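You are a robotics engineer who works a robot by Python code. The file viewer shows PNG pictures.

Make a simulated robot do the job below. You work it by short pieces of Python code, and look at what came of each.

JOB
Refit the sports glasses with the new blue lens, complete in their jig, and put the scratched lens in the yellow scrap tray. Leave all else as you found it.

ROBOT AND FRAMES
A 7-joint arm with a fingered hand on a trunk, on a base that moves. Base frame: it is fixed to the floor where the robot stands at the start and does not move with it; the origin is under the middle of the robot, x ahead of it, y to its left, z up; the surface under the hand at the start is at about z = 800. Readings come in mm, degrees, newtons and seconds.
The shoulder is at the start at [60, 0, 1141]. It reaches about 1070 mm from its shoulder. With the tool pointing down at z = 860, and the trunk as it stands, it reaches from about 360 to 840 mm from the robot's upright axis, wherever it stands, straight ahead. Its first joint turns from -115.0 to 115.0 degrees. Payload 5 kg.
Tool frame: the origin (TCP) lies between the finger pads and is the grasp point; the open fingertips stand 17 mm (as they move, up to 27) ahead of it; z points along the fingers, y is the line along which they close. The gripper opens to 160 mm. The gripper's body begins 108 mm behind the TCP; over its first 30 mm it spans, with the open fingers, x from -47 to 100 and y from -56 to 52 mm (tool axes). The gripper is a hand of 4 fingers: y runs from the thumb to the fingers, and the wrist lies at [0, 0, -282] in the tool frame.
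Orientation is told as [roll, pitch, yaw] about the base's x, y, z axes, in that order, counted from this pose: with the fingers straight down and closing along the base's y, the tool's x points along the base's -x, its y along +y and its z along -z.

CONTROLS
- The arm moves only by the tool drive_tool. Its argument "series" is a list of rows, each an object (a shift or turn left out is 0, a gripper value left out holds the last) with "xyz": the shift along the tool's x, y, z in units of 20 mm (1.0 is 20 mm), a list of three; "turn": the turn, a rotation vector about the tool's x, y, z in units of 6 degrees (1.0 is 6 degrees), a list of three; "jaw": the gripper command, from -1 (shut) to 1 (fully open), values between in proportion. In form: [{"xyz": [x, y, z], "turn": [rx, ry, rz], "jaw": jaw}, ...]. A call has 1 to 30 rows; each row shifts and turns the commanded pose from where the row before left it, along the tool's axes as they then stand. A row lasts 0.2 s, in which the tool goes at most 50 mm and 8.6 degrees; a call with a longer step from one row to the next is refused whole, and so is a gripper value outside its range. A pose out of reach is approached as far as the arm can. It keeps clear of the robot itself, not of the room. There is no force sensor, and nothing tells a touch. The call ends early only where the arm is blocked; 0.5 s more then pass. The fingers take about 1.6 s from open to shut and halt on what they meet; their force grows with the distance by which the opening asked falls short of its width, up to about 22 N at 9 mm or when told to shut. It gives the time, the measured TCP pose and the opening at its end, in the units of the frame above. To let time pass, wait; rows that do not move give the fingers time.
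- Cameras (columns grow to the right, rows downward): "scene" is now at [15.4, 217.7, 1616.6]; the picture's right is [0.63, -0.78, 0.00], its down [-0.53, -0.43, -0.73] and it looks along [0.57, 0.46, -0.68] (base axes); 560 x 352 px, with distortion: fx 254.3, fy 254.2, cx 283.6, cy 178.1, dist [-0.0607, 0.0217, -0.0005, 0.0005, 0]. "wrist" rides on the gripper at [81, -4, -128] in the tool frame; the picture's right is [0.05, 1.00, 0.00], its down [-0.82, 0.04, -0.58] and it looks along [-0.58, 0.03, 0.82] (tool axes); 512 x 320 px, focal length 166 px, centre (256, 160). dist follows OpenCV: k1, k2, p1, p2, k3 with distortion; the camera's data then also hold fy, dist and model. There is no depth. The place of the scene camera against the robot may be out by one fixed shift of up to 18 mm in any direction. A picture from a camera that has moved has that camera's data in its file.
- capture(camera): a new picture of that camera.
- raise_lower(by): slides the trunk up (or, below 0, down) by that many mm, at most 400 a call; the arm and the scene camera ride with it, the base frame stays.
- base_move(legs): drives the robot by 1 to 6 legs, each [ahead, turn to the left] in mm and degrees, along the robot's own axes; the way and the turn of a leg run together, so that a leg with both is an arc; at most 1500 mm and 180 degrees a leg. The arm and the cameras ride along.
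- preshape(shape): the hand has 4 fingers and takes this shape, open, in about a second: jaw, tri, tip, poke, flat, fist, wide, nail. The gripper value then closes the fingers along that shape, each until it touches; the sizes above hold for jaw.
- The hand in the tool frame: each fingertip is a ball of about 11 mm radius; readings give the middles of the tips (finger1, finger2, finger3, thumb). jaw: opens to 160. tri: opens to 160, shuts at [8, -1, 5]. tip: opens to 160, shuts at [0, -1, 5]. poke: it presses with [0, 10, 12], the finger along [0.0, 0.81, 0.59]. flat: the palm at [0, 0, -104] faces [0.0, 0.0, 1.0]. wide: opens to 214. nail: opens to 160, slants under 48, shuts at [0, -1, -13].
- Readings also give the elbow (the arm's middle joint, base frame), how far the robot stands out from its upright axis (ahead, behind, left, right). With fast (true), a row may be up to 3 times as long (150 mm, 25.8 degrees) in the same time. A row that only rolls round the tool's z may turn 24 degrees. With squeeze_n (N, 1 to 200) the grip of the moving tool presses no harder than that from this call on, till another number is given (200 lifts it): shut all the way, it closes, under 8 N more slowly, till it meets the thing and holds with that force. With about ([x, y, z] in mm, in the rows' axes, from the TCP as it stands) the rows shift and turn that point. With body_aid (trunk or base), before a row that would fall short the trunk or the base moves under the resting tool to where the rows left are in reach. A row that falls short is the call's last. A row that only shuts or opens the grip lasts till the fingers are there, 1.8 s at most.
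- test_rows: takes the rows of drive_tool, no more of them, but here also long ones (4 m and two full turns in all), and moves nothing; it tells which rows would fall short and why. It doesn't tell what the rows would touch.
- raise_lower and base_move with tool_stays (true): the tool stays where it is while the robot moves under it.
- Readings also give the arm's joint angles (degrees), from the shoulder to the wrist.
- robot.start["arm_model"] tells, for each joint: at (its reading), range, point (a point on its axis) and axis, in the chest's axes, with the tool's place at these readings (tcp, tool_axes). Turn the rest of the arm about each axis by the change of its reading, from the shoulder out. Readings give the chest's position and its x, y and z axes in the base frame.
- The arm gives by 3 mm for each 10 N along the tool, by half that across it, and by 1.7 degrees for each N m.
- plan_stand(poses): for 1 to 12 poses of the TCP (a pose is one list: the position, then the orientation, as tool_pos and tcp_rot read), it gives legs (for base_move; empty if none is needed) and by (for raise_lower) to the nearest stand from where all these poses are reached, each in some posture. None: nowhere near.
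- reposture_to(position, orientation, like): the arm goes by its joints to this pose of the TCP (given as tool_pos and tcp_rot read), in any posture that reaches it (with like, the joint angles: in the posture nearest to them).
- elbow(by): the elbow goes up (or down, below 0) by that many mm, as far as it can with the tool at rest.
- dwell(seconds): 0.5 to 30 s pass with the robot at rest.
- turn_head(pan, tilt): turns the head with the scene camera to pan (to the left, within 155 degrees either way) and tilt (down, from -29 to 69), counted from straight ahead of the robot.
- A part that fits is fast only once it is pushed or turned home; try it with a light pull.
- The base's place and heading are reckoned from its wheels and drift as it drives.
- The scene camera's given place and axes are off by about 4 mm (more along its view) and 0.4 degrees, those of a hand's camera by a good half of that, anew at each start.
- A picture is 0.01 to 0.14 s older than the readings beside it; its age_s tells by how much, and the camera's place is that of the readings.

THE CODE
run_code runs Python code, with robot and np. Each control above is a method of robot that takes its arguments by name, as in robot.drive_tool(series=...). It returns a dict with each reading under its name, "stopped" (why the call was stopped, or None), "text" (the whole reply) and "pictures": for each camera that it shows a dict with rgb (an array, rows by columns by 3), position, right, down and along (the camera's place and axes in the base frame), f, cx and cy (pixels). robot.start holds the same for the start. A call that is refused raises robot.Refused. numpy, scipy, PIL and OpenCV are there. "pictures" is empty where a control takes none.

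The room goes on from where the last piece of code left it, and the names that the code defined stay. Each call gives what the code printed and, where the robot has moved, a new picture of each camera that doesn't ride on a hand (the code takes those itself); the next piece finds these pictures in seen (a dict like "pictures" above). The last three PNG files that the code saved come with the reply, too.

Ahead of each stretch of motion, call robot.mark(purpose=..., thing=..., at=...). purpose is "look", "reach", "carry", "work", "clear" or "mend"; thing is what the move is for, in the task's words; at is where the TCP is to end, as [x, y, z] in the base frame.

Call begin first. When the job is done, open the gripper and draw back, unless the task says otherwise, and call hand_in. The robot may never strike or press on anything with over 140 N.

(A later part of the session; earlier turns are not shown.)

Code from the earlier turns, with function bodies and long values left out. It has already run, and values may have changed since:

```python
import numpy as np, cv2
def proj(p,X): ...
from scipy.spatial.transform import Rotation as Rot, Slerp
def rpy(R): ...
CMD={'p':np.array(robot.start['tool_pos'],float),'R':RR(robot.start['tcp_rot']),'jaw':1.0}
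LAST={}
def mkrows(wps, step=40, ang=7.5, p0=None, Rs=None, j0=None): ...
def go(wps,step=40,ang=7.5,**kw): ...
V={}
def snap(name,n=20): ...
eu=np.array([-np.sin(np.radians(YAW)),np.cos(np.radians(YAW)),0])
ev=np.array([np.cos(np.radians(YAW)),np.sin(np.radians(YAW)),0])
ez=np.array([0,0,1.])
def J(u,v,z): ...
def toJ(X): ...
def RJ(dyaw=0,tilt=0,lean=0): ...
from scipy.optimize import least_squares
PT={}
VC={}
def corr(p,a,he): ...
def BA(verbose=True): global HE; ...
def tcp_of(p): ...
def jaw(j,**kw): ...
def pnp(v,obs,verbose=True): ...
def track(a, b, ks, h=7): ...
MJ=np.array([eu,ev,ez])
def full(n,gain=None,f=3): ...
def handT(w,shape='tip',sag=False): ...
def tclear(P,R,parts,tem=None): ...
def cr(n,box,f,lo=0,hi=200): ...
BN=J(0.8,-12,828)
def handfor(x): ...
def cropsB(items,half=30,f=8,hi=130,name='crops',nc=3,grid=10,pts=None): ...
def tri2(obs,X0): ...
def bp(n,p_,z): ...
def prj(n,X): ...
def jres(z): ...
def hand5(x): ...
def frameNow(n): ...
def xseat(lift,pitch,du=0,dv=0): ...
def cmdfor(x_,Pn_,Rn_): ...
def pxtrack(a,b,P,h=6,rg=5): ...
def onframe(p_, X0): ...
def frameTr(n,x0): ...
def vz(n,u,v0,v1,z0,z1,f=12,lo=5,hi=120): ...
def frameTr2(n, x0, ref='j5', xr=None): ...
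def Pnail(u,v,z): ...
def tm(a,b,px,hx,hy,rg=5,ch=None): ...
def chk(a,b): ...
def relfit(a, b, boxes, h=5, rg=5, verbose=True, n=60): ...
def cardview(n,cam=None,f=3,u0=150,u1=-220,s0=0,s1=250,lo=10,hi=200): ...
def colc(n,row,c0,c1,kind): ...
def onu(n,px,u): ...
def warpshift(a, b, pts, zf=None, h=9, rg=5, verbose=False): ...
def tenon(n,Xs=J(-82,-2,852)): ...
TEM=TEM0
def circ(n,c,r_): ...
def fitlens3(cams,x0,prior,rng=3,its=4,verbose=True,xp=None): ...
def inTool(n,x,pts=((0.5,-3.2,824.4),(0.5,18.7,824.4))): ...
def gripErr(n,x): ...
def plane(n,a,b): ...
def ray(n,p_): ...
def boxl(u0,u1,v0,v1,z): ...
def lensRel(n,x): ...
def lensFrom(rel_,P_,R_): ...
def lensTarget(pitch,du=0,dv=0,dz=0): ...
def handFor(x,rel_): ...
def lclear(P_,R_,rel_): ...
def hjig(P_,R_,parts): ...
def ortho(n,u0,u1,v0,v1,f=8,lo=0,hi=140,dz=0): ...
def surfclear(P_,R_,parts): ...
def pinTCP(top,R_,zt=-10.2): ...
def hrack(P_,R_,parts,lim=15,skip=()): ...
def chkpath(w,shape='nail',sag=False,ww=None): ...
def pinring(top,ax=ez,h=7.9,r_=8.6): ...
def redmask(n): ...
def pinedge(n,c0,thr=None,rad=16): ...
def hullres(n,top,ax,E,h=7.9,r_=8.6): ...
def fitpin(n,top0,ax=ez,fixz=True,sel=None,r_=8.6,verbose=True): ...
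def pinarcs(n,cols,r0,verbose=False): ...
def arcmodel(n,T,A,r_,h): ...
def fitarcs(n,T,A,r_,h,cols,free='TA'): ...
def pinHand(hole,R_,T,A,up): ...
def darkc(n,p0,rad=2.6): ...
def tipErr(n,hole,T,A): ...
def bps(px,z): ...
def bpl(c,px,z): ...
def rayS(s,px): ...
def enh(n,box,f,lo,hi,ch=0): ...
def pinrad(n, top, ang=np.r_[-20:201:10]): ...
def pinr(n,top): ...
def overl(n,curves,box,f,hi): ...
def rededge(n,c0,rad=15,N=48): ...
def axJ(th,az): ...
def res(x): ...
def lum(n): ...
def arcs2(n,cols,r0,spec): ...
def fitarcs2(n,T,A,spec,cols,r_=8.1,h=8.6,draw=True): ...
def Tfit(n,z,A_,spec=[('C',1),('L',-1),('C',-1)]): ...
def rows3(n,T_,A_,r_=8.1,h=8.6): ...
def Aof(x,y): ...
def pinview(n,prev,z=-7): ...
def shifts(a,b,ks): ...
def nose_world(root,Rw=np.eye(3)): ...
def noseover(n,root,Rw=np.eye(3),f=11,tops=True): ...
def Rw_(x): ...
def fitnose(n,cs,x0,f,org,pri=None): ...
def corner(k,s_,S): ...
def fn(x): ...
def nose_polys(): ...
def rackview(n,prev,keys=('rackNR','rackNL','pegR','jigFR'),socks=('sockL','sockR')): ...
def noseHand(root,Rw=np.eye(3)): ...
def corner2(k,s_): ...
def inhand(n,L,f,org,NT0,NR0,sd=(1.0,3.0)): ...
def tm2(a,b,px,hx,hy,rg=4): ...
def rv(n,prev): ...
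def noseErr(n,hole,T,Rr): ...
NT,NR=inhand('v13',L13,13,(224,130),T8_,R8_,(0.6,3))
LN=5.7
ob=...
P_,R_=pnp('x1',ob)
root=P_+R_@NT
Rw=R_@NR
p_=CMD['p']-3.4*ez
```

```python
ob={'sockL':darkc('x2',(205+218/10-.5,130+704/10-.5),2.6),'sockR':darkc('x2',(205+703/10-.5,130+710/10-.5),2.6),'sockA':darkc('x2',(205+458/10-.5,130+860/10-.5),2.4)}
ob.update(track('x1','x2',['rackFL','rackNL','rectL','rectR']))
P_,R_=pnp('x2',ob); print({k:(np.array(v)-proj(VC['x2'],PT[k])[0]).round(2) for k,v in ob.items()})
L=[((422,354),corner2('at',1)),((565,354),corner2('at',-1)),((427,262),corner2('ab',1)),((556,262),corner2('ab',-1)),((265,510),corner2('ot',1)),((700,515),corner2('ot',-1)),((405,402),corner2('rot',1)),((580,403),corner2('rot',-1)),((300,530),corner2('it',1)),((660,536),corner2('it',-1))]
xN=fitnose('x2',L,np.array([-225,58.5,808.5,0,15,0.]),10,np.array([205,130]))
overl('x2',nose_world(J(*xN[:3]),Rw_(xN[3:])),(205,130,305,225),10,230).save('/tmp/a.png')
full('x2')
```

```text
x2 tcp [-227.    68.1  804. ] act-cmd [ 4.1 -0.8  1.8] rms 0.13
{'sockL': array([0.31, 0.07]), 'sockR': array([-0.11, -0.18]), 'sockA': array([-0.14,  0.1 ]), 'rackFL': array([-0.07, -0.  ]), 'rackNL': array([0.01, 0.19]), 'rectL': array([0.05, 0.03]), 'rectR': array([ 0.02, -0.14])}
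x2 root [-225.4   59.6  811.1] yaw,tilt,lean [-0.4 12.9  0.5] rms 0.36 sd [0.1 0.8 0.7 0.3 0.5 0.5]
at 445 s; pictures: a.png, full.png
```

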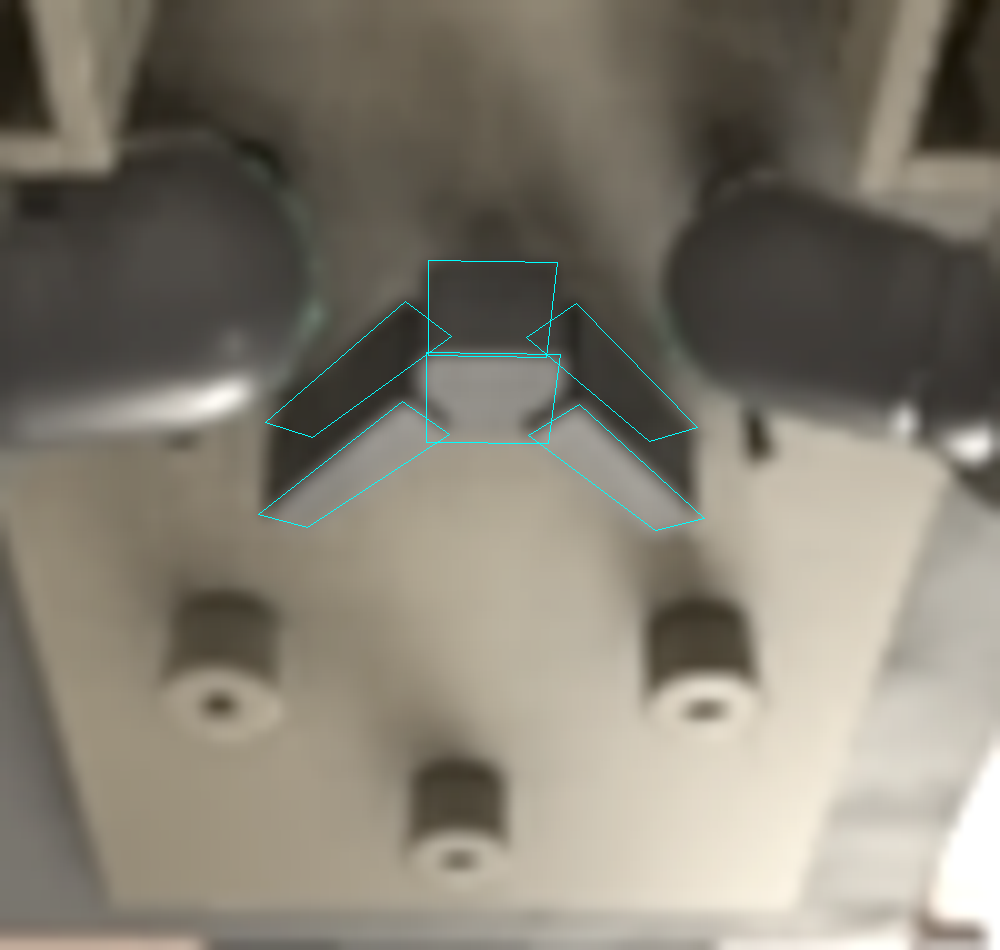

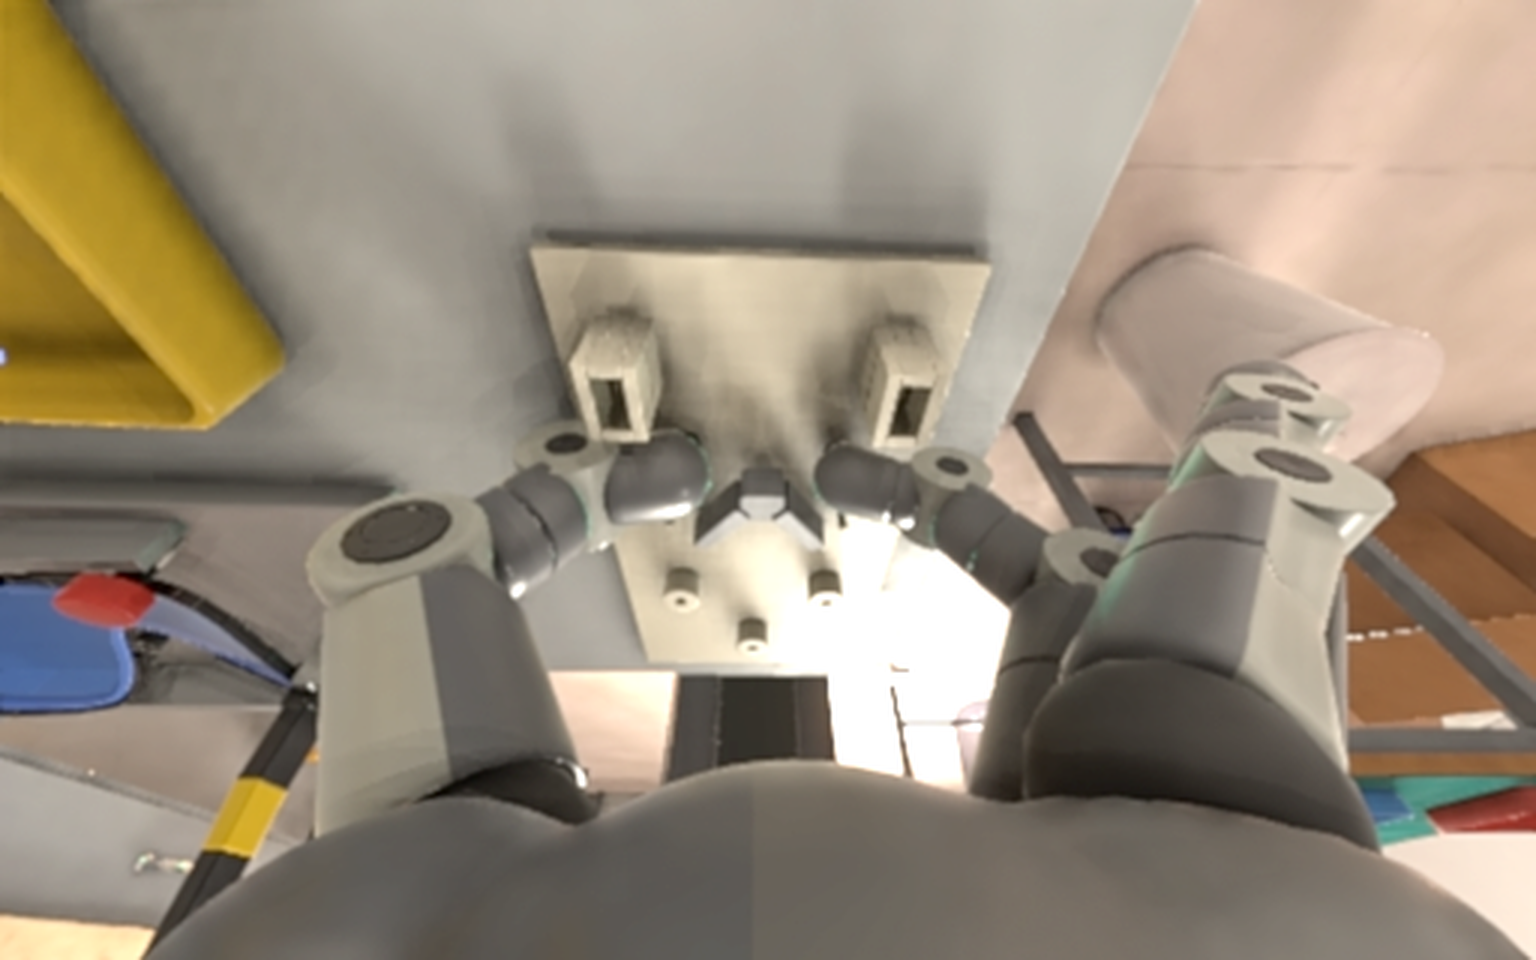

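```python
rootN=J(-225.4,57.0,808.3); RwN=Rw_([-0.4,15,0])
def nw(root,Rw,s,f,n): return root+Rw@(s*eu+f*ev+n*ez)
def gripPose(root,Rw,yaw,tilt,fT=-16.5,nT=13.5,w_=16.5,lean=0):
    R=RJ(yaw,tilt,lean); tb=nw(root,Rw,0,fT,nT); P=tb-R@np.array([0,-13.2-w_/2,-14]); fb=P+R@np.array([0,10.3+w_/2,-12])
    print('TCP',toJ(P).round(1),'finger ball (s,f,n)',(MJ@(Rw.T@(fb-root))).round(1)); return P,R
Pg,Rg=gripPose(rootN,RwN,0,12.5)
for w_ in (16.5,26,34): print(w_,hrack(Pg,Rg,handT(w_,'nail',True),skip=('nose',)),tclear(Pg,Rg,handT(w_,'nail',True)))
off=4.0*eu-0.5*ev+1.0*ez
Ph=Pg+20*ez-off
zt=np.array([0,0,0])
pts=[CMD['p']+36*ez+3*ev, Ph+16*ez, Ph]
Rm=CMD['R']
w=[(CMD['p']+10*ez+1.5*ev,CMD['R'],None,50),(CMD['p']+26*ez+2*ev,CMD['R'],None,50)]
sl=Slerp([0,1],Rot.from_matrix([CMD['R'],Rg])); a0=CMD['p']+26*ez+2*ev; N=11
for i in range(1,N+1):
    t=i/N; q=a0+(Ph-a0)*t; q[2]=np.interp(t,[0,.15,.3,.7,.85,1],[a0[2],838,841,841,836,Ph[2]+5]); w.append((q,sl(t).as_matrix(),(25+11*t)/80-1,50))
w.append((Ph,Rg,36/80-1,50))
for P_,R_,j_,_ in w:
    H=handT(25 if j_ is None else (j_+1)*80,'nail',False); print(toJ(P_+off).round(0),hrack(P_+off,R_,H,20,skip=('nose',)),min(tclear(P_+off,R_,H).values()),hjig(P_+off,R_,H))
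rows,_,_,_=mkrows(w,40,8.5); print(len(rows)); print(robot.test_rows(series=rows)['text'][:400])
```

```text
TCP [-225.3   61.5  808. ] finger ball (s,f,n) [ 0.3 23.4  9.8]
16.5 {'thumb': ('plate', 0.5), 'f2': ('plate', 10.3)} {'cam': 39.5, 'rod': 55.8, 'body': 87.2, 'thumb': 122.5, 'f2': 143.1, 'f1': 117.8, 'f3': 170.6}
26 {'thumb': ('plate', -0.5), 'f2': ('plate', 11.3)} {'cam': 39.5, 'rod': 55.8, 'body': 87.2, 'thumb': 122.5, 'f2': 143.1, 'f1': 117.8, 'f3': 170.6}
34 {'thumb': ('plate', -1.4), 'f2': ('plate', 12.2)} {'cam': 39.5, 'rod': 55.8, 'body': 87.2, 'thumb': 122.5, 'f2': 143.1, 'f1': 117.8, 'f3': 170.6}
[-227.   70.  813.] {'thumb': ('sqL', 5.7), 'f2': ('sqR', 9.1)} 90.6 {'thumb': ('table', 17.1), 'f2': ('table', 17.6)}
[-227.   70.  829.] {'thumb': ('sqL', 12.5), 'f2': ('sqR', 13.9)} 91.0 {}
[-227.   70.  835.] {'f2': ('sqR', 16.6)} 81.2 {}
[-227.   69.  840.] {'f2': ('sqR', 19.2)} 73.3 {}
[-227.   68.  841.] {} 68.1 {}
[-226.   67.  842.] {} 66.1 {}
[-226.   66.  842.] {} 67.6 {}
[-226.   66.  842.] {} 72.4 {}
[-226.   65.  842.] {} 74.6 {}
[-226.   64.  841.] {} 74.5 {}
[-226.   63.  838.] {} 59.0 {}
[-225.   62.  835.] {} 45.4 {}
[-225.   62.  833.] {'thumb': ('sockR', 18.3)} 39.5 {}
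[-225.   62.  828.] {'thumb': ('sockR', 14.7)} 39.5 {'thumb': ('table', 23.9)}
14
every row is in reach
fingertips at the last pose, as now bent (base frame): [[642.0, 188.0, 870.0], [554.0, 139.0, 845.0], [656.0, 130.0, 870.0], [504.0, 128.0, 836.0]]
at 445 s; pictures: scene
```

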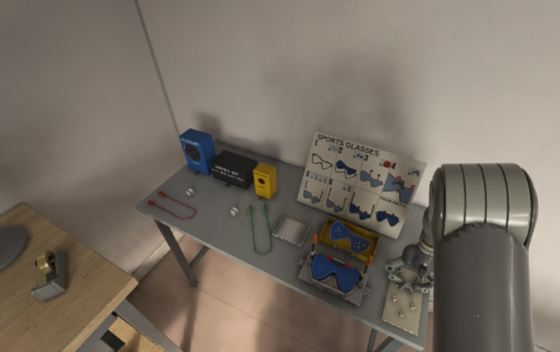

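```python
w=[(CMD['p']+10*ez-0.5*ev,CMD['R'],None,50),(CMD['p']+26*ez-0.5*ev,CMD['R'],None,50)]
a0=CMD['p']+26*ez-0.5*ev
for i in range(1,N+1):
    t=i/N; q=a0+(Ph-a0)*t; q[2]=np.interp(t,[0,.15,.3,.7,.85,1],[a0[2],838,841,841,836,Ph[2]+5]); w.append((q,sl(t).as_matrix(),(25+5*t)/80-1,50))
w.append((Ph,Rg,30/80-1,50))
robot.mark(purpose='reach',thing='nose piece',at=[float(x) for x in Pg])
r=go(w,ang=8.5)
snap('x3',40); VC['x3']=corr(V['x3'],np.zeros(6),HE); full('x3')
cc=proj(VC['x3'],rootN)[0].astype(int); print(cc)
box=(int(cc[0]-50),int(cc[1]-45),int(cc[0]+50),int(cc[1]+45)); overl('x3',nose_world(rootN,RwN),box,10,230).save('/tmp/a.png'); cr('x3',box,10,0,255).save('/tmp/b.png'); print(box)
```

```text
t 448.2 pos [534.5, 135.6, 828.2] rot [12.7, 0.1, -77.9] w 29.2 stop None | cmd [535.5 131.7 827. ] [ 12.5   0.  -78. ]
  tips [[29.4, 123.7, -14.7], [-0.2, 26.2, -12.4], [-29.7, 124.5, -13.6], [-0.1, -28.1, -14.3]] q [-16.8, 31.9, -0.5, 124.7, -6.7, 12.4, 4.7] chest [0.3, -0.4, 1141.3]
std 3.76923316288635
x3 cam [485.1 206.6 951.8] in tool [  80.    -5.5 -127.8]
[247 139]
(197, 94, 297, 184)
at 448 s; pictures: scene, full.png, a.png, b.png
```

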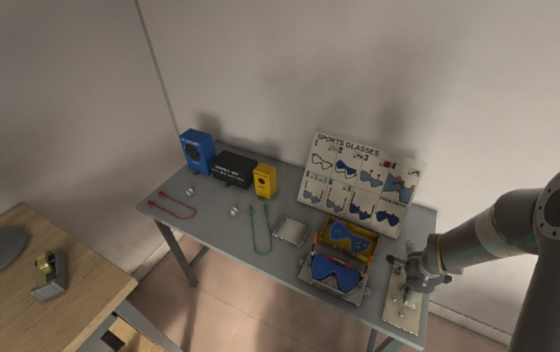

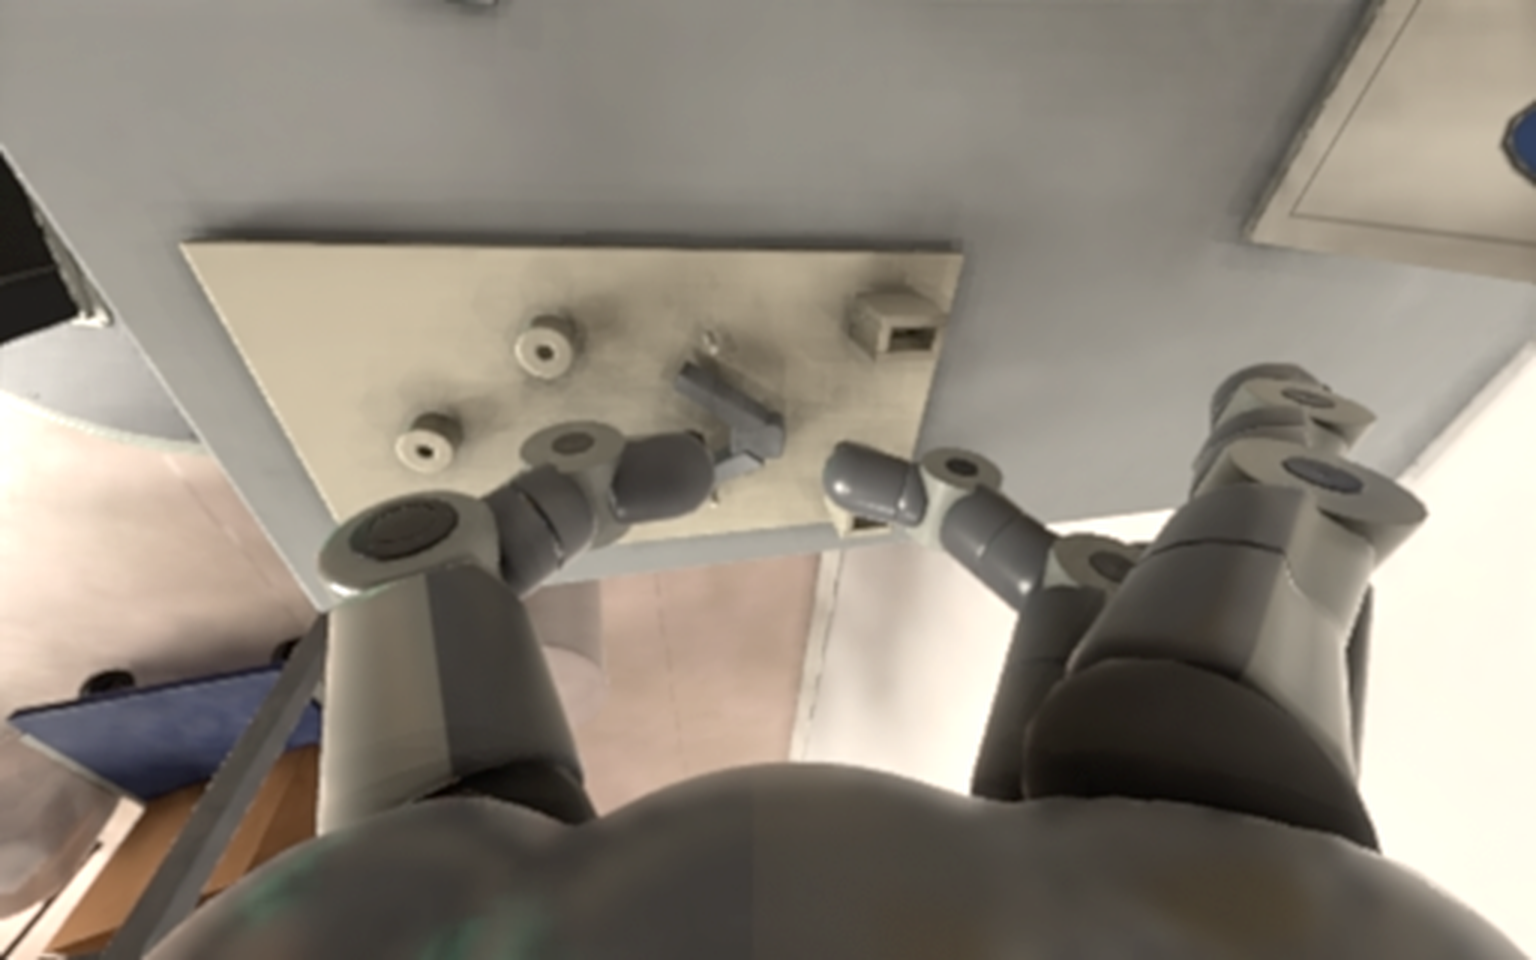

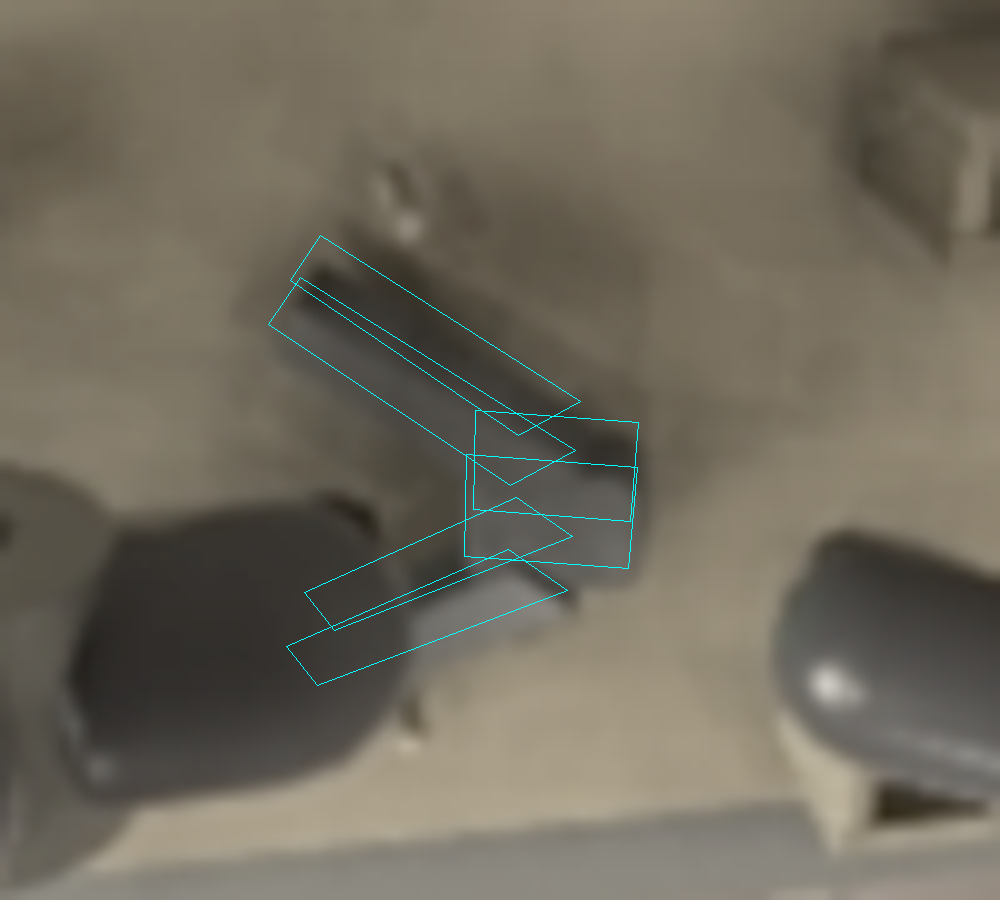

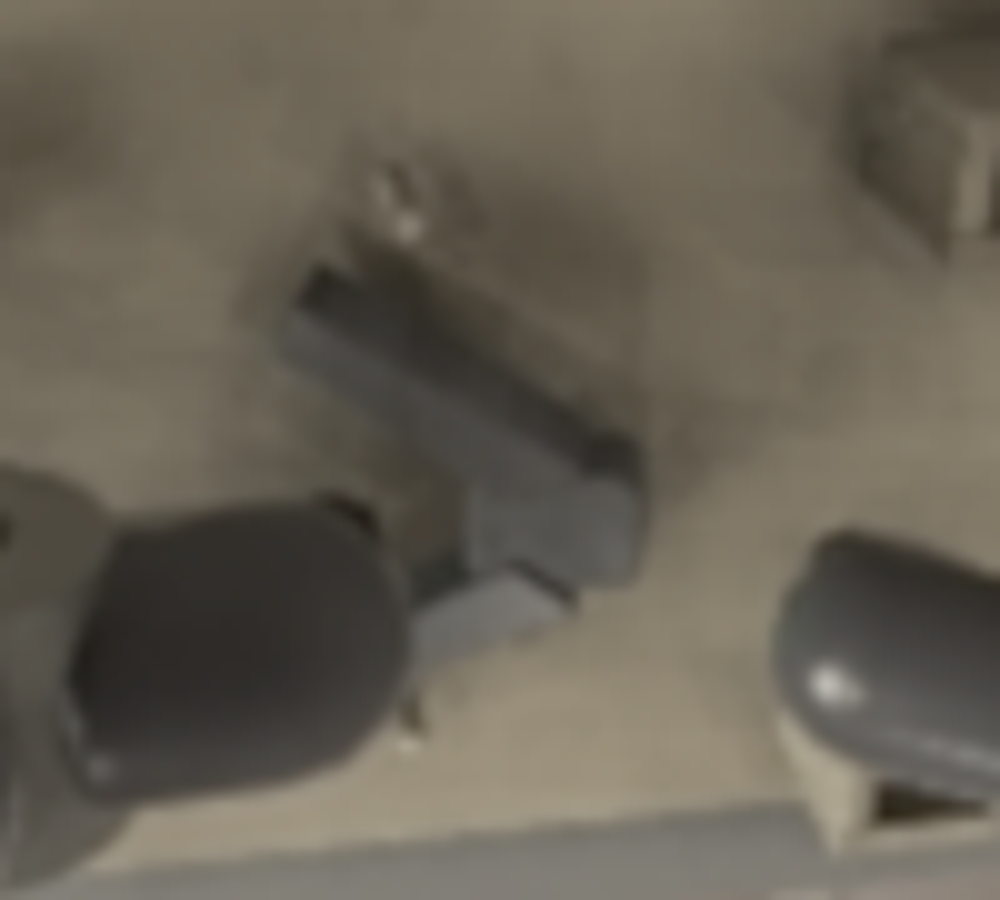

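```python
ob={'sockL':darkc('x3',(543/3-.5,352/3-.5),2.8),'sockA':darkc('x3',(424/3-.5,451/3-.5),2.6)}
ob.update(track('x2','x3',['rackFL','rackNL','rectL'])); print(ob)
ob['rackNL']=(181/3-.5,243/3-.5); ob['rackFL']=(963/3-.5,254/3-.5); ob['rectL']=(910/3-.5,339/3-.5); ob['rectR']=(197+925/10-.5,94+795/10-.5); del ob['rectR']
P_,R_=pnp('x3',ob); print({k:(np.array(v)-proj(VC['x3'],PT[k])[0]).round(2) for k,v in ob.items()})
L2=[(np.array(p)/10+[205,130]-.5,m) for p,m in L]
L3=[((638,482),corner2('at',1)),((632,585),corner2('at',-1)),((638,437),corner2('ab',1)),((578,607),corner2('rot',-1)),((515,572),corner2('rit',-1)),((300,305),corner2('ot',1)),((278,345),corner2('it',1)),((322,265),corner2('ib',1)),((470,525),corner2('bk',1))]
L3=[(np.array(p)/10+[197,94]-.5,m) for p,m in L3]
def fn(x):
    o=[]
    for n_,LL in (('x2',L2),('x3',L3)):
        M=np.array([m for _,m in LL],float); o.append((proj(VC[n_],J(*x[:3])+(M@MJ)@Rw_(x[3:]).T)-np.array([p for p,_ in LL])).ravel())
    return np.concatenate(o)
s=least_squares(fn,xN,loss='soft_l1',f_scale=.4); print(s.x.round(1),s.fun.round(1)); xN=s.x
a=overl('x3',nose_world(J(*xN[:3]),Rw_(xN[3:])),box,10,170); a.save('/tmp/a.png')
overl('x2',nose_world(J(*xN[:3]),Rw_(xN[3:])),(205,130,305,225),10,230).save('/tmp/b.png')
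```

```text
{'sockL': array([181.17403408, 117.25182745]), 'sockA': array([141.29308802, 150.20807397]), 'rackFL': (np.float64(321.04), np.float64(84.56)), 'rectL': (np.float64(303.96), np.float64(112.32))}
x3 tcp [-225.2   61.9  827.6] act-cmd [ 4.  -0.2  0.5] rms 0.14
{'sockL': array([-0.09,  0.2 ]), 'sockA': array([-0.01, -0.29]), 'rackFL': array([0.17, 0.01]), 'rectL': array([-0.17, -0.03]), 'rackNL': array([0.02, 0.13])}
[-225.2   58.3  809.8   -0.6   12.9    0.6] [ 0.3 -0.3 -0.8 -0.  -0.  -0.1 -0.1  0.1 -0.7  0.1 -0.2  0.1 -0.4 -0.2 -0.4 -0.   0.5 -0.5 -1.  -0.8  0.4  0.5  0.1  0.2  0.2  0.4 -0.6  0.2 -0.2 -0.2  0.5 -0.1 -0.6  0.5 -3.2  3.9 -0.   0.3]
at 448 s; pictures: a.png, b.png
```

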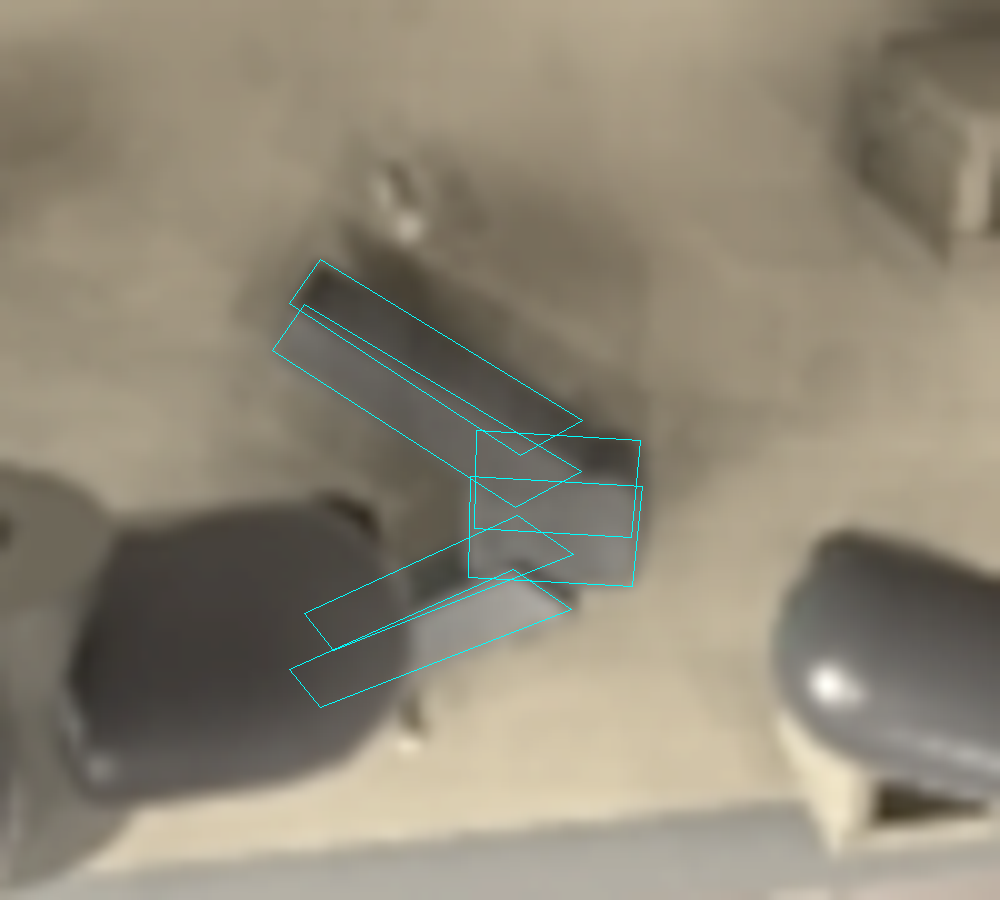

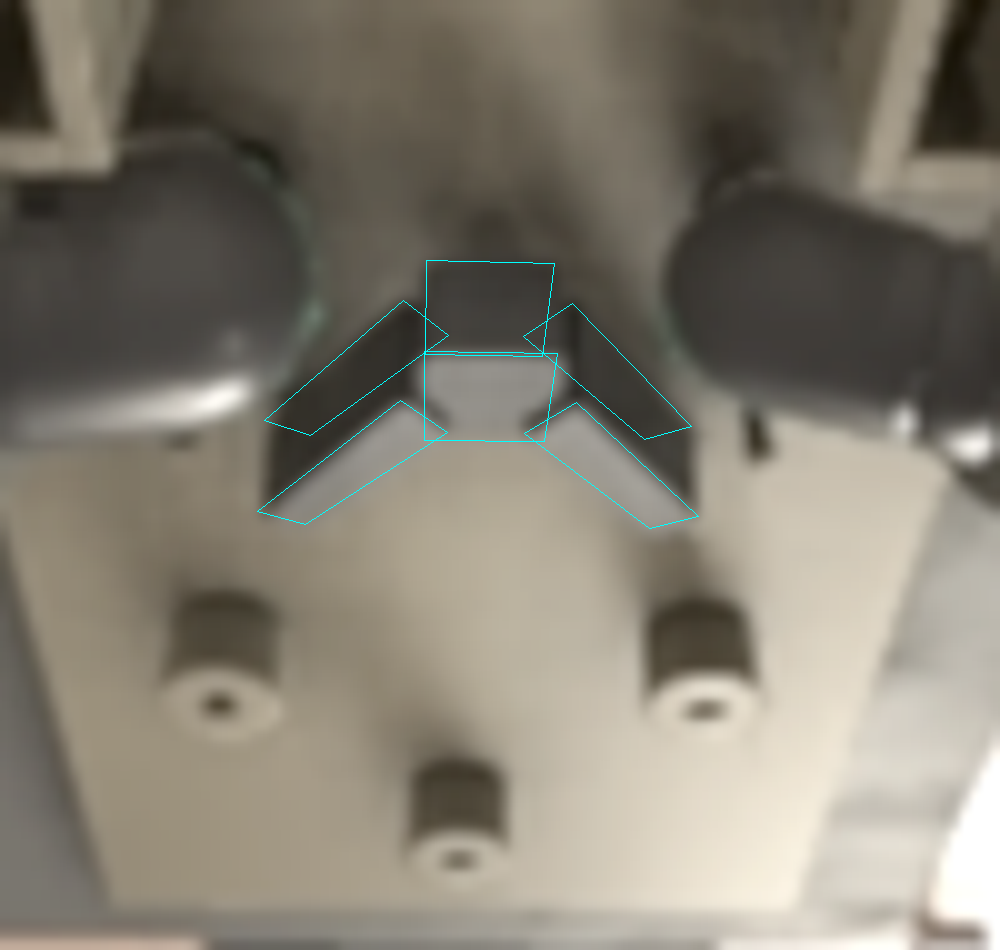

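```python
rootN=J(*xN[:3]); RwN=Rw_(xN[3:])
Pg,Rg=gripPose(rootN,RwN,-0.5,11.0,nT=13.3)
print(hrack(Pg,Rg,handT(28,'nail',False),skip=('nose',)))
off=4.0*eu-0.2*ev+1.0*ez
robot.mark(purpose='reach',thing='nose piece',at=[float(x) for x in Pg])
r=go([(Pg-off+7*ez,Rg,28/80-1,50),(Pg-off+2*ez,Rg,None,50),(Pg-off,Rg,None,50)])
snap('x4',40); VC['x4']=corr(V['x4'],np.zeros(6),HE)
ob={k:darkc('x4',proj(VC['x4'],PT[k])[0],2.8) for k in ('sockL','sockA')}; ob.update(track('x3','x4',['rackFL','rackNL','rectL']))
P_,R_=pnp('x4',ob); print({k:(np.array(v)-proj(VC['x4'],PT[k])[0]).round(2) for k,v in ob.items()})
box=(200,115,305,195); overl('x4',nose_world(rootN,RwN),box,10,170).save('/tmp/a.png'); cr('x4',box,10,0,170).save('/tmp/b.png')
for t_ in np.array(LAST['fingertips'])[[1,3]]: print((MJ@(RwN.T@(P_+R_@t_-rootN))).round(1))
```

```text
TCP [-225.3   63.   809.5] finger ball (s,f,n) [ 0.1 23.4 10. ]
{'thumb': ('plate', 2.1), 'f2': ('plate', 12.4)}
t 449.2 pos [533.9, 135.2, 810.4] rot [11.3, -0.2, -78.6] w 29.0 stop None | cmd [536.6 131.9 808.5] [ 11.    0.  -78.5]
  tips [[29.4, 123.7, -14.7], [-0.9, 24.7, -11.4], [-29.7, 124.5, -13.6], [0.2, -26.8, -13.8]] q [-17.2, 34.7, -0.8, 123.0, -6.6, 12.8, 5.1] chest [0.3, -0.3, 1141.3]
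std 3.7692242427826006
x4 cam [489.5 209.5 934.1] in tool [  81.2   -4.  -127.2]
x4 tcp [-225.6   61.9  809.9] act-cmd [ 3.7 -1.3  1.4] rms 0.19
{'sockL': array([0.02, 0.41]), 'sockA': array([-0.08, -0.36]), 'rackFL': array([ 0.12, -0.12]), 'rackNL': array([0.02, 0.08]), 'rectL': array([-0.13, -0.09])}
[-1.1 28.5 10. ]
[ -0.  -22.9  13.8]
at 449 s; pictures: scene, a.png, b.png
```

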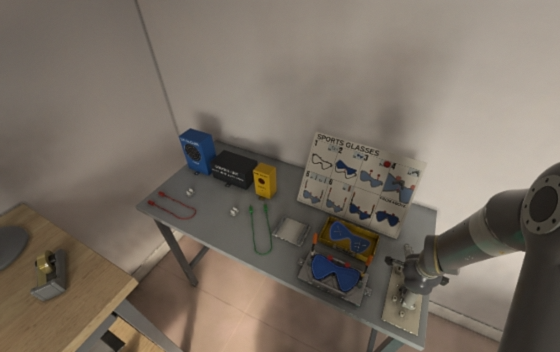

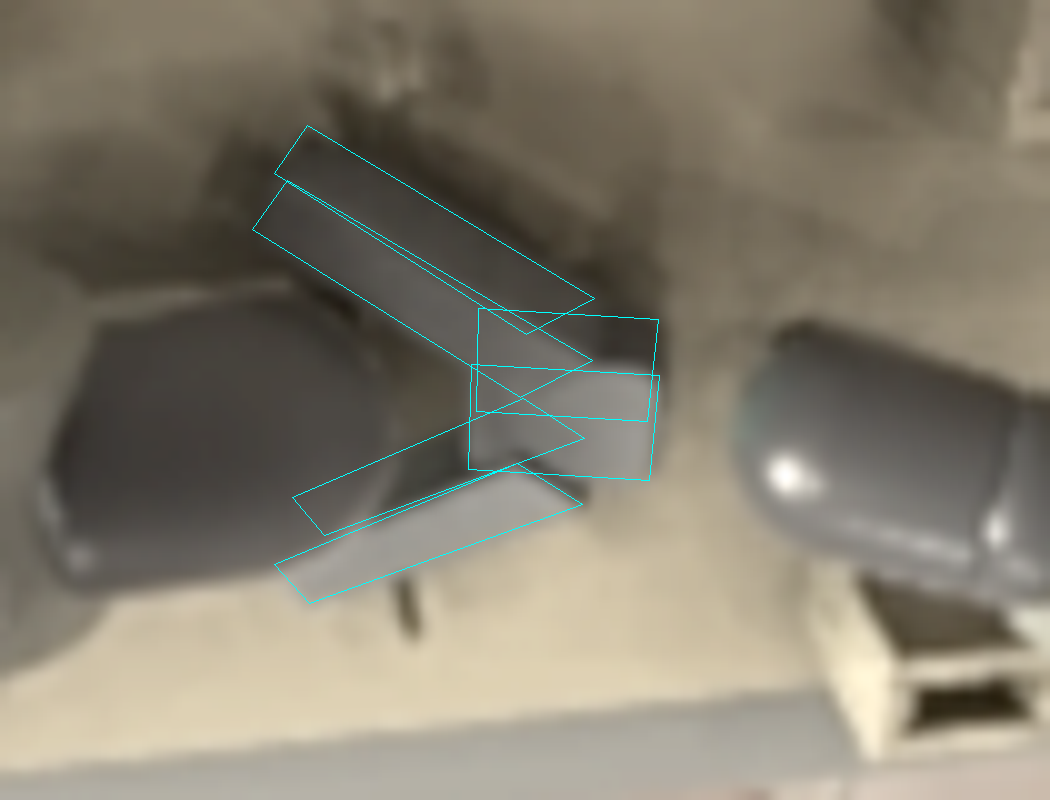

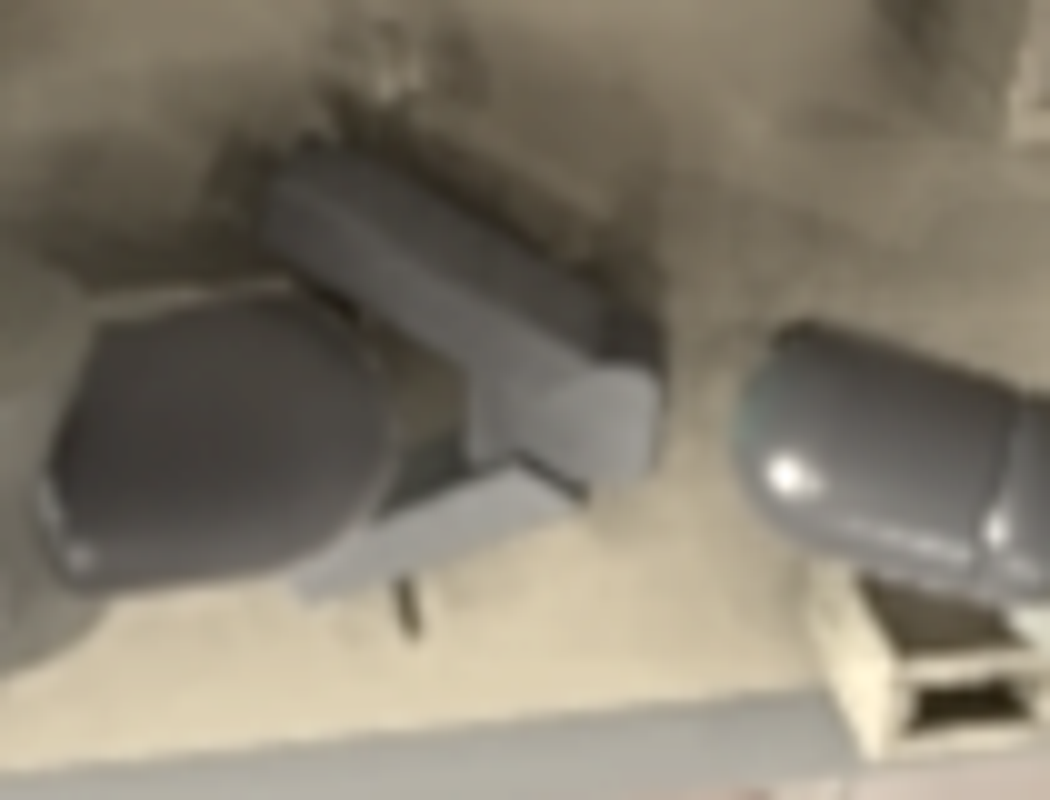

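```python
r=jaw(-1,squeeze_n=5)
snap('x5',40); VC['x5']=corr(V['x5'],np.zeros(6),HE)
ob={k:darkc('x5',proj(VC['x4'],PT[k])[0],2.8) for k in ('sockL','sockA')}; ob.update(track('x4','x5',['rackFL','rackNL','rectL']))
P_,R_=pnp('x5',ob)
overl('x5',nose_world(rootN,RwN),box,10,170).save('/tmp/a.png'); cr('x5',box,10,0,170).save('/tmp/b.png')
for t_ in np.array(LAST['fingertips'])[[1,3]]: print((MJ@(RwN.T@(P_+R_@t_-rootN))).round(1))
```

```text
t 450.7 pos [534.0, 135.3, 810.2] rot [11.3, -0.2, -78.6] w 14.1 stop None | cmd [536.6 131.9 808.5] [ 11.    0.  -78.5]
  tips [[30.3, 112.3, -4.8], [-0.3, 16.4, -11.7], [-30.4, 112.3, -4.3], [0.3, -21.6, -13.7]] q [-17.2, 34.8, -0.8, 123.0, -6.6, 12.8, 5.1] chest [0.5, -0.3, 1141.3]
std 3.438141218590757
x5 cam [489.6 209.6 933.8] in tool [  81.2   -4.  -127.1]
x5 tcp [-225.3   61.7  809.7] act-cmd [ 4.  -1.5  1.3] rms 0.18
[-0.2 20.  10.4]
[  0.4 -17.9  13.5]
at 451 s; pictures: scene, a.png, b.png
```

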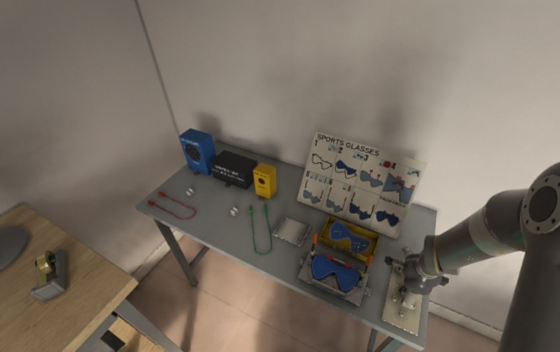

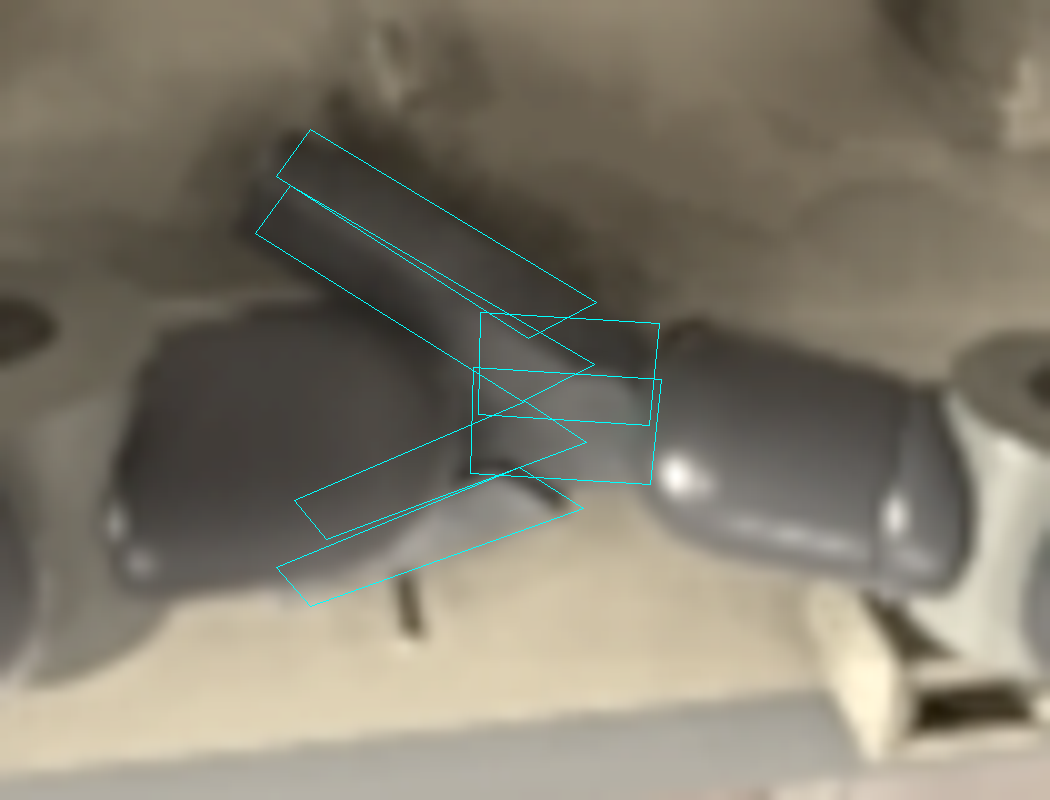

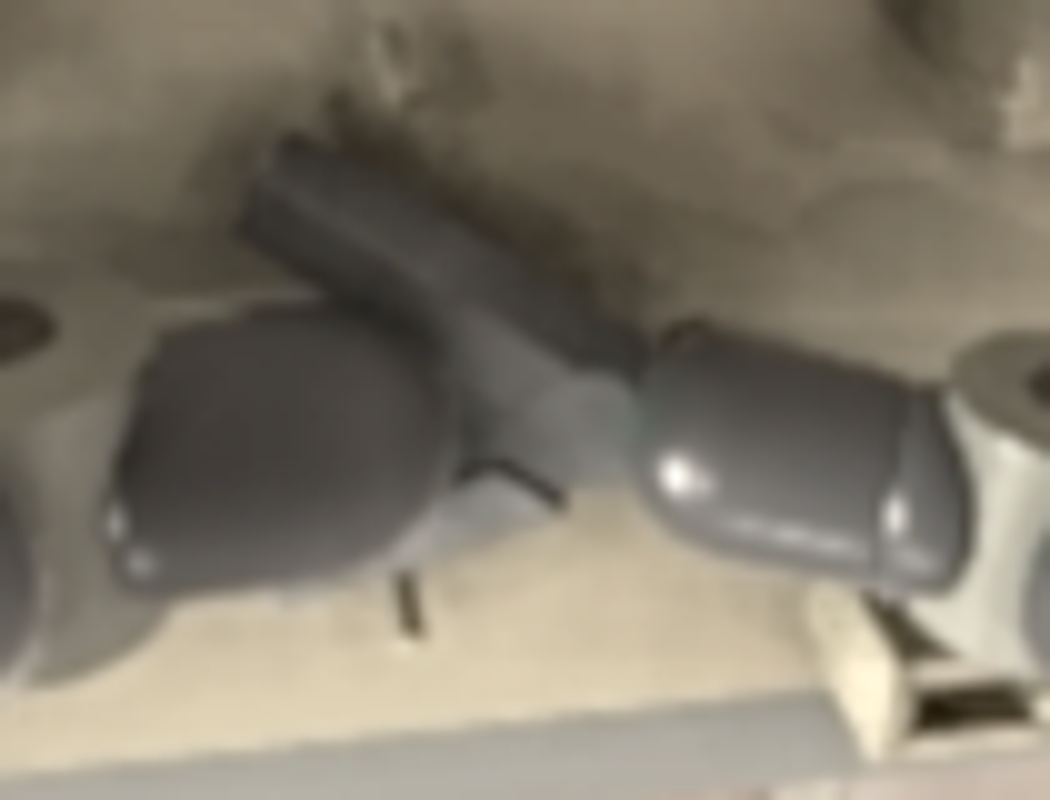

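```python
robot.mark(purpose='carry',thing='nose piece',at=[float(x) for x in CMD['p']+14*ez])
r=go([(CMD['p']+4*ez,CMD['R'],None,50),(CMD['p']+9*ez,CMD['R'],None,50),(CMD['p']+14*ez,CMD['R'],None,50)])
snap('x6',40); VC['x6']=corr(V['x6'],np.zeros(6),HE)
ob={k:darkc('x6',proj(VC['x6'],PT[k])[0],2.8) for k in ('sockL','sockA')}; ob.update(track('x3','x6',['rackFL','rackNL','rectL']))
P_,R_=pnp('x6',ob)
cr('x6',box,10,0,170).save('/tmp/b.png')
```

```text
t 451.7 pos [535.9, 136.1, 823.9] rot [11.3, -0.1, -78.5] w 14.2 stop None | cmd [536.6 131.9 822.5] [ 11.    0.  -78.5]
  tips [[30.2, 100.9, 2.7], [-0.3, 16.4, -11.7], [-29.9, 100.3, 2.1], [0.3, -21.6, -13.7]] q [-17.1, 33.0, -0.6, 122.9, -7.0, 15.0, 4.5] chest [0.4, -0.3, 1141.3]
std 3.1854059333149167
x6 cam [491.3 209.2 949.2] in tool [  80.3   -4.  -128.7]
x6 tcp [-225.2   63.6  823.3] act-cmd [4.2 0.4 0.8] rms 0.16
at 452 s; pictures: scene, b.png
```

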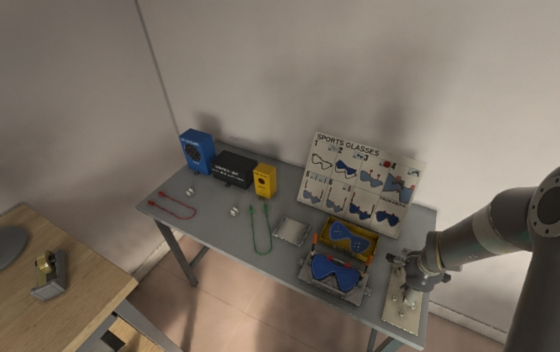

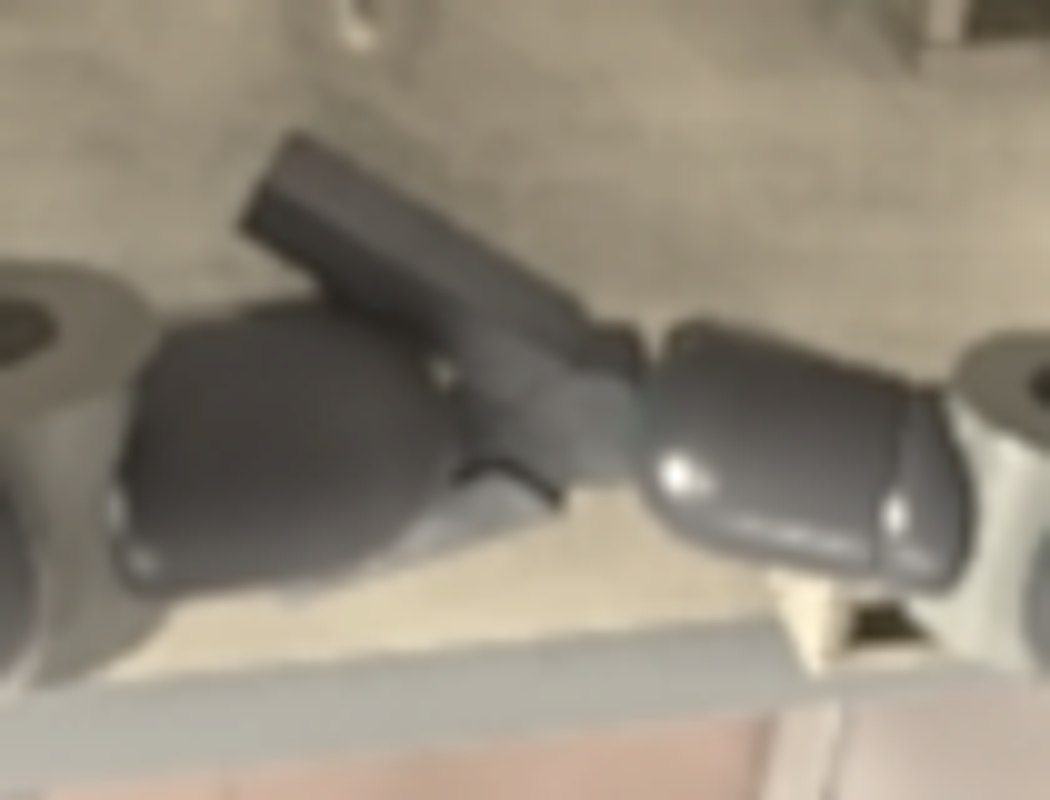

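```python
P5,R5=tcp_of(VC['x5']); NT0=R5.T@(rootN-2.0*(RwN@ev)-P5); NR0=R5.T@RwN
Lx=[((238,224),'it',1),((296,128),'ob',1),((640,322),'ab',1),((560,508),'rot',-1),((493,470),'rit',-1),((285,602),'ot',-1),((580,305),'rob',1)]
NT,NR=inhand('x6',Lx,10,np.array(box[:2]),NT0,NR0,sd=(1.0,2.0))
P_,R_=tcp_of(VC['x6']); overl('x6',nose_world(P_+R_@NT,R_@NR),box,10,170).save('/tmp/a.png')
print(NT0,NT)
Ph_,Rh_=noseHand(BN); print(toJ(Ph_),rpy(Rh_), 'hand turn u,v,z', MJ@np.degrees(Rot.from_matrix(Rh_@RJ().T).as_rotvec()))
H=handT(14,'nail',True); print(tclear(Ph_,Rh_,H),hjig(Ph_,Rh_,H),surfclear(Ph_,Rh_,H))
for dy in (-6,-3,0,3,6,9):
    Pq,Rq=noseHand(BN,Rw_([dy,0,0])); print(dy,tclear(Pq,Rq,H))
print(TEM)
```

```text
x6 shift [-0.2   0.18  0.12] turn [-0.5 -0.4  1.3] rms px 0.23
[ 0.06475226 -5.28642811 -0.68285975] [-0.13381446 -5.11082517 -0.56356385]
[  1.05605672  -6.91809326 827.2450326 ] [ -2.14516731  -0.20686968 -76.59469475] hand turn u,v,z [ 2.14252047 -0.23314256  1.40126693]
{'cam': -6.7, 'rod': -7.3, 'body': 23.4, 'thumb': 65.7, 'f2': 63.5, 'f1': 43.1, 'f3': 48.0} {'thumb': ('nw', 5.4), 'f2': ('fw', 5.1), 'f1': ('tray', -5.6), 'f3': ('tray', -7.1)} {'thumb': {'lens': np.float64(10.3), 'at': [1.0, -27.0, 842.0], 'boss': np.float64(5.4), 'pin': np.float64(50.0)}, 'f2': {'lens': np.float64(1.8), 'at': [2.0, 11.0, 839.0], 'boss': np.float64(10.8), 'pin': np.float64(16.7)}}
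-6 {'cam': -6.4, 'rod': -10.1, 'body': 24.4, 'thumb': 64.2, 'f2': 64.1, 'f1': 48.9, 'f3': 42.2}
-3 {'cam': -6.6, 'rod': -11.6, 'body': 23.8, 'thumb': 65.0, 'f2': 64.7, 'f1': 46.0, 'f3': 45.1}
0 {'cam': -6.7, 'rod': -7.3, 'body': 23.4, 'thumb': 65.7, 'f2': 63.5, 'f1': 43.1, 'f3': 48.0}
3 {'cam': -7.4, 'rod': -3.0, 'body': 22.8, 'thumb': 66.2, 'f2': 62.3, 'f1': 40.1, 'f3': 50.9}
6 {'cam': -5.3, 'rod': 1.2, 'body': 21.7, 'thumb': 65.4, 'f2': 61.1, 'f1': 37.2, 'f3': 53.8}
9 {'cam': -1.2, 'rod': 5.1, 'body': 20.9, 'thumb': 64.7, 'f2': 59.9, 'f1': 34.2, 'f3': 56.6}
[(array([ 82.,  -2., 838.]), array([ 82.,  -2., 982.])), (array([-82.,  -2., 838.]), array([-82.,  -2., 984.]))]
at 452 s; pictures: a.png
```

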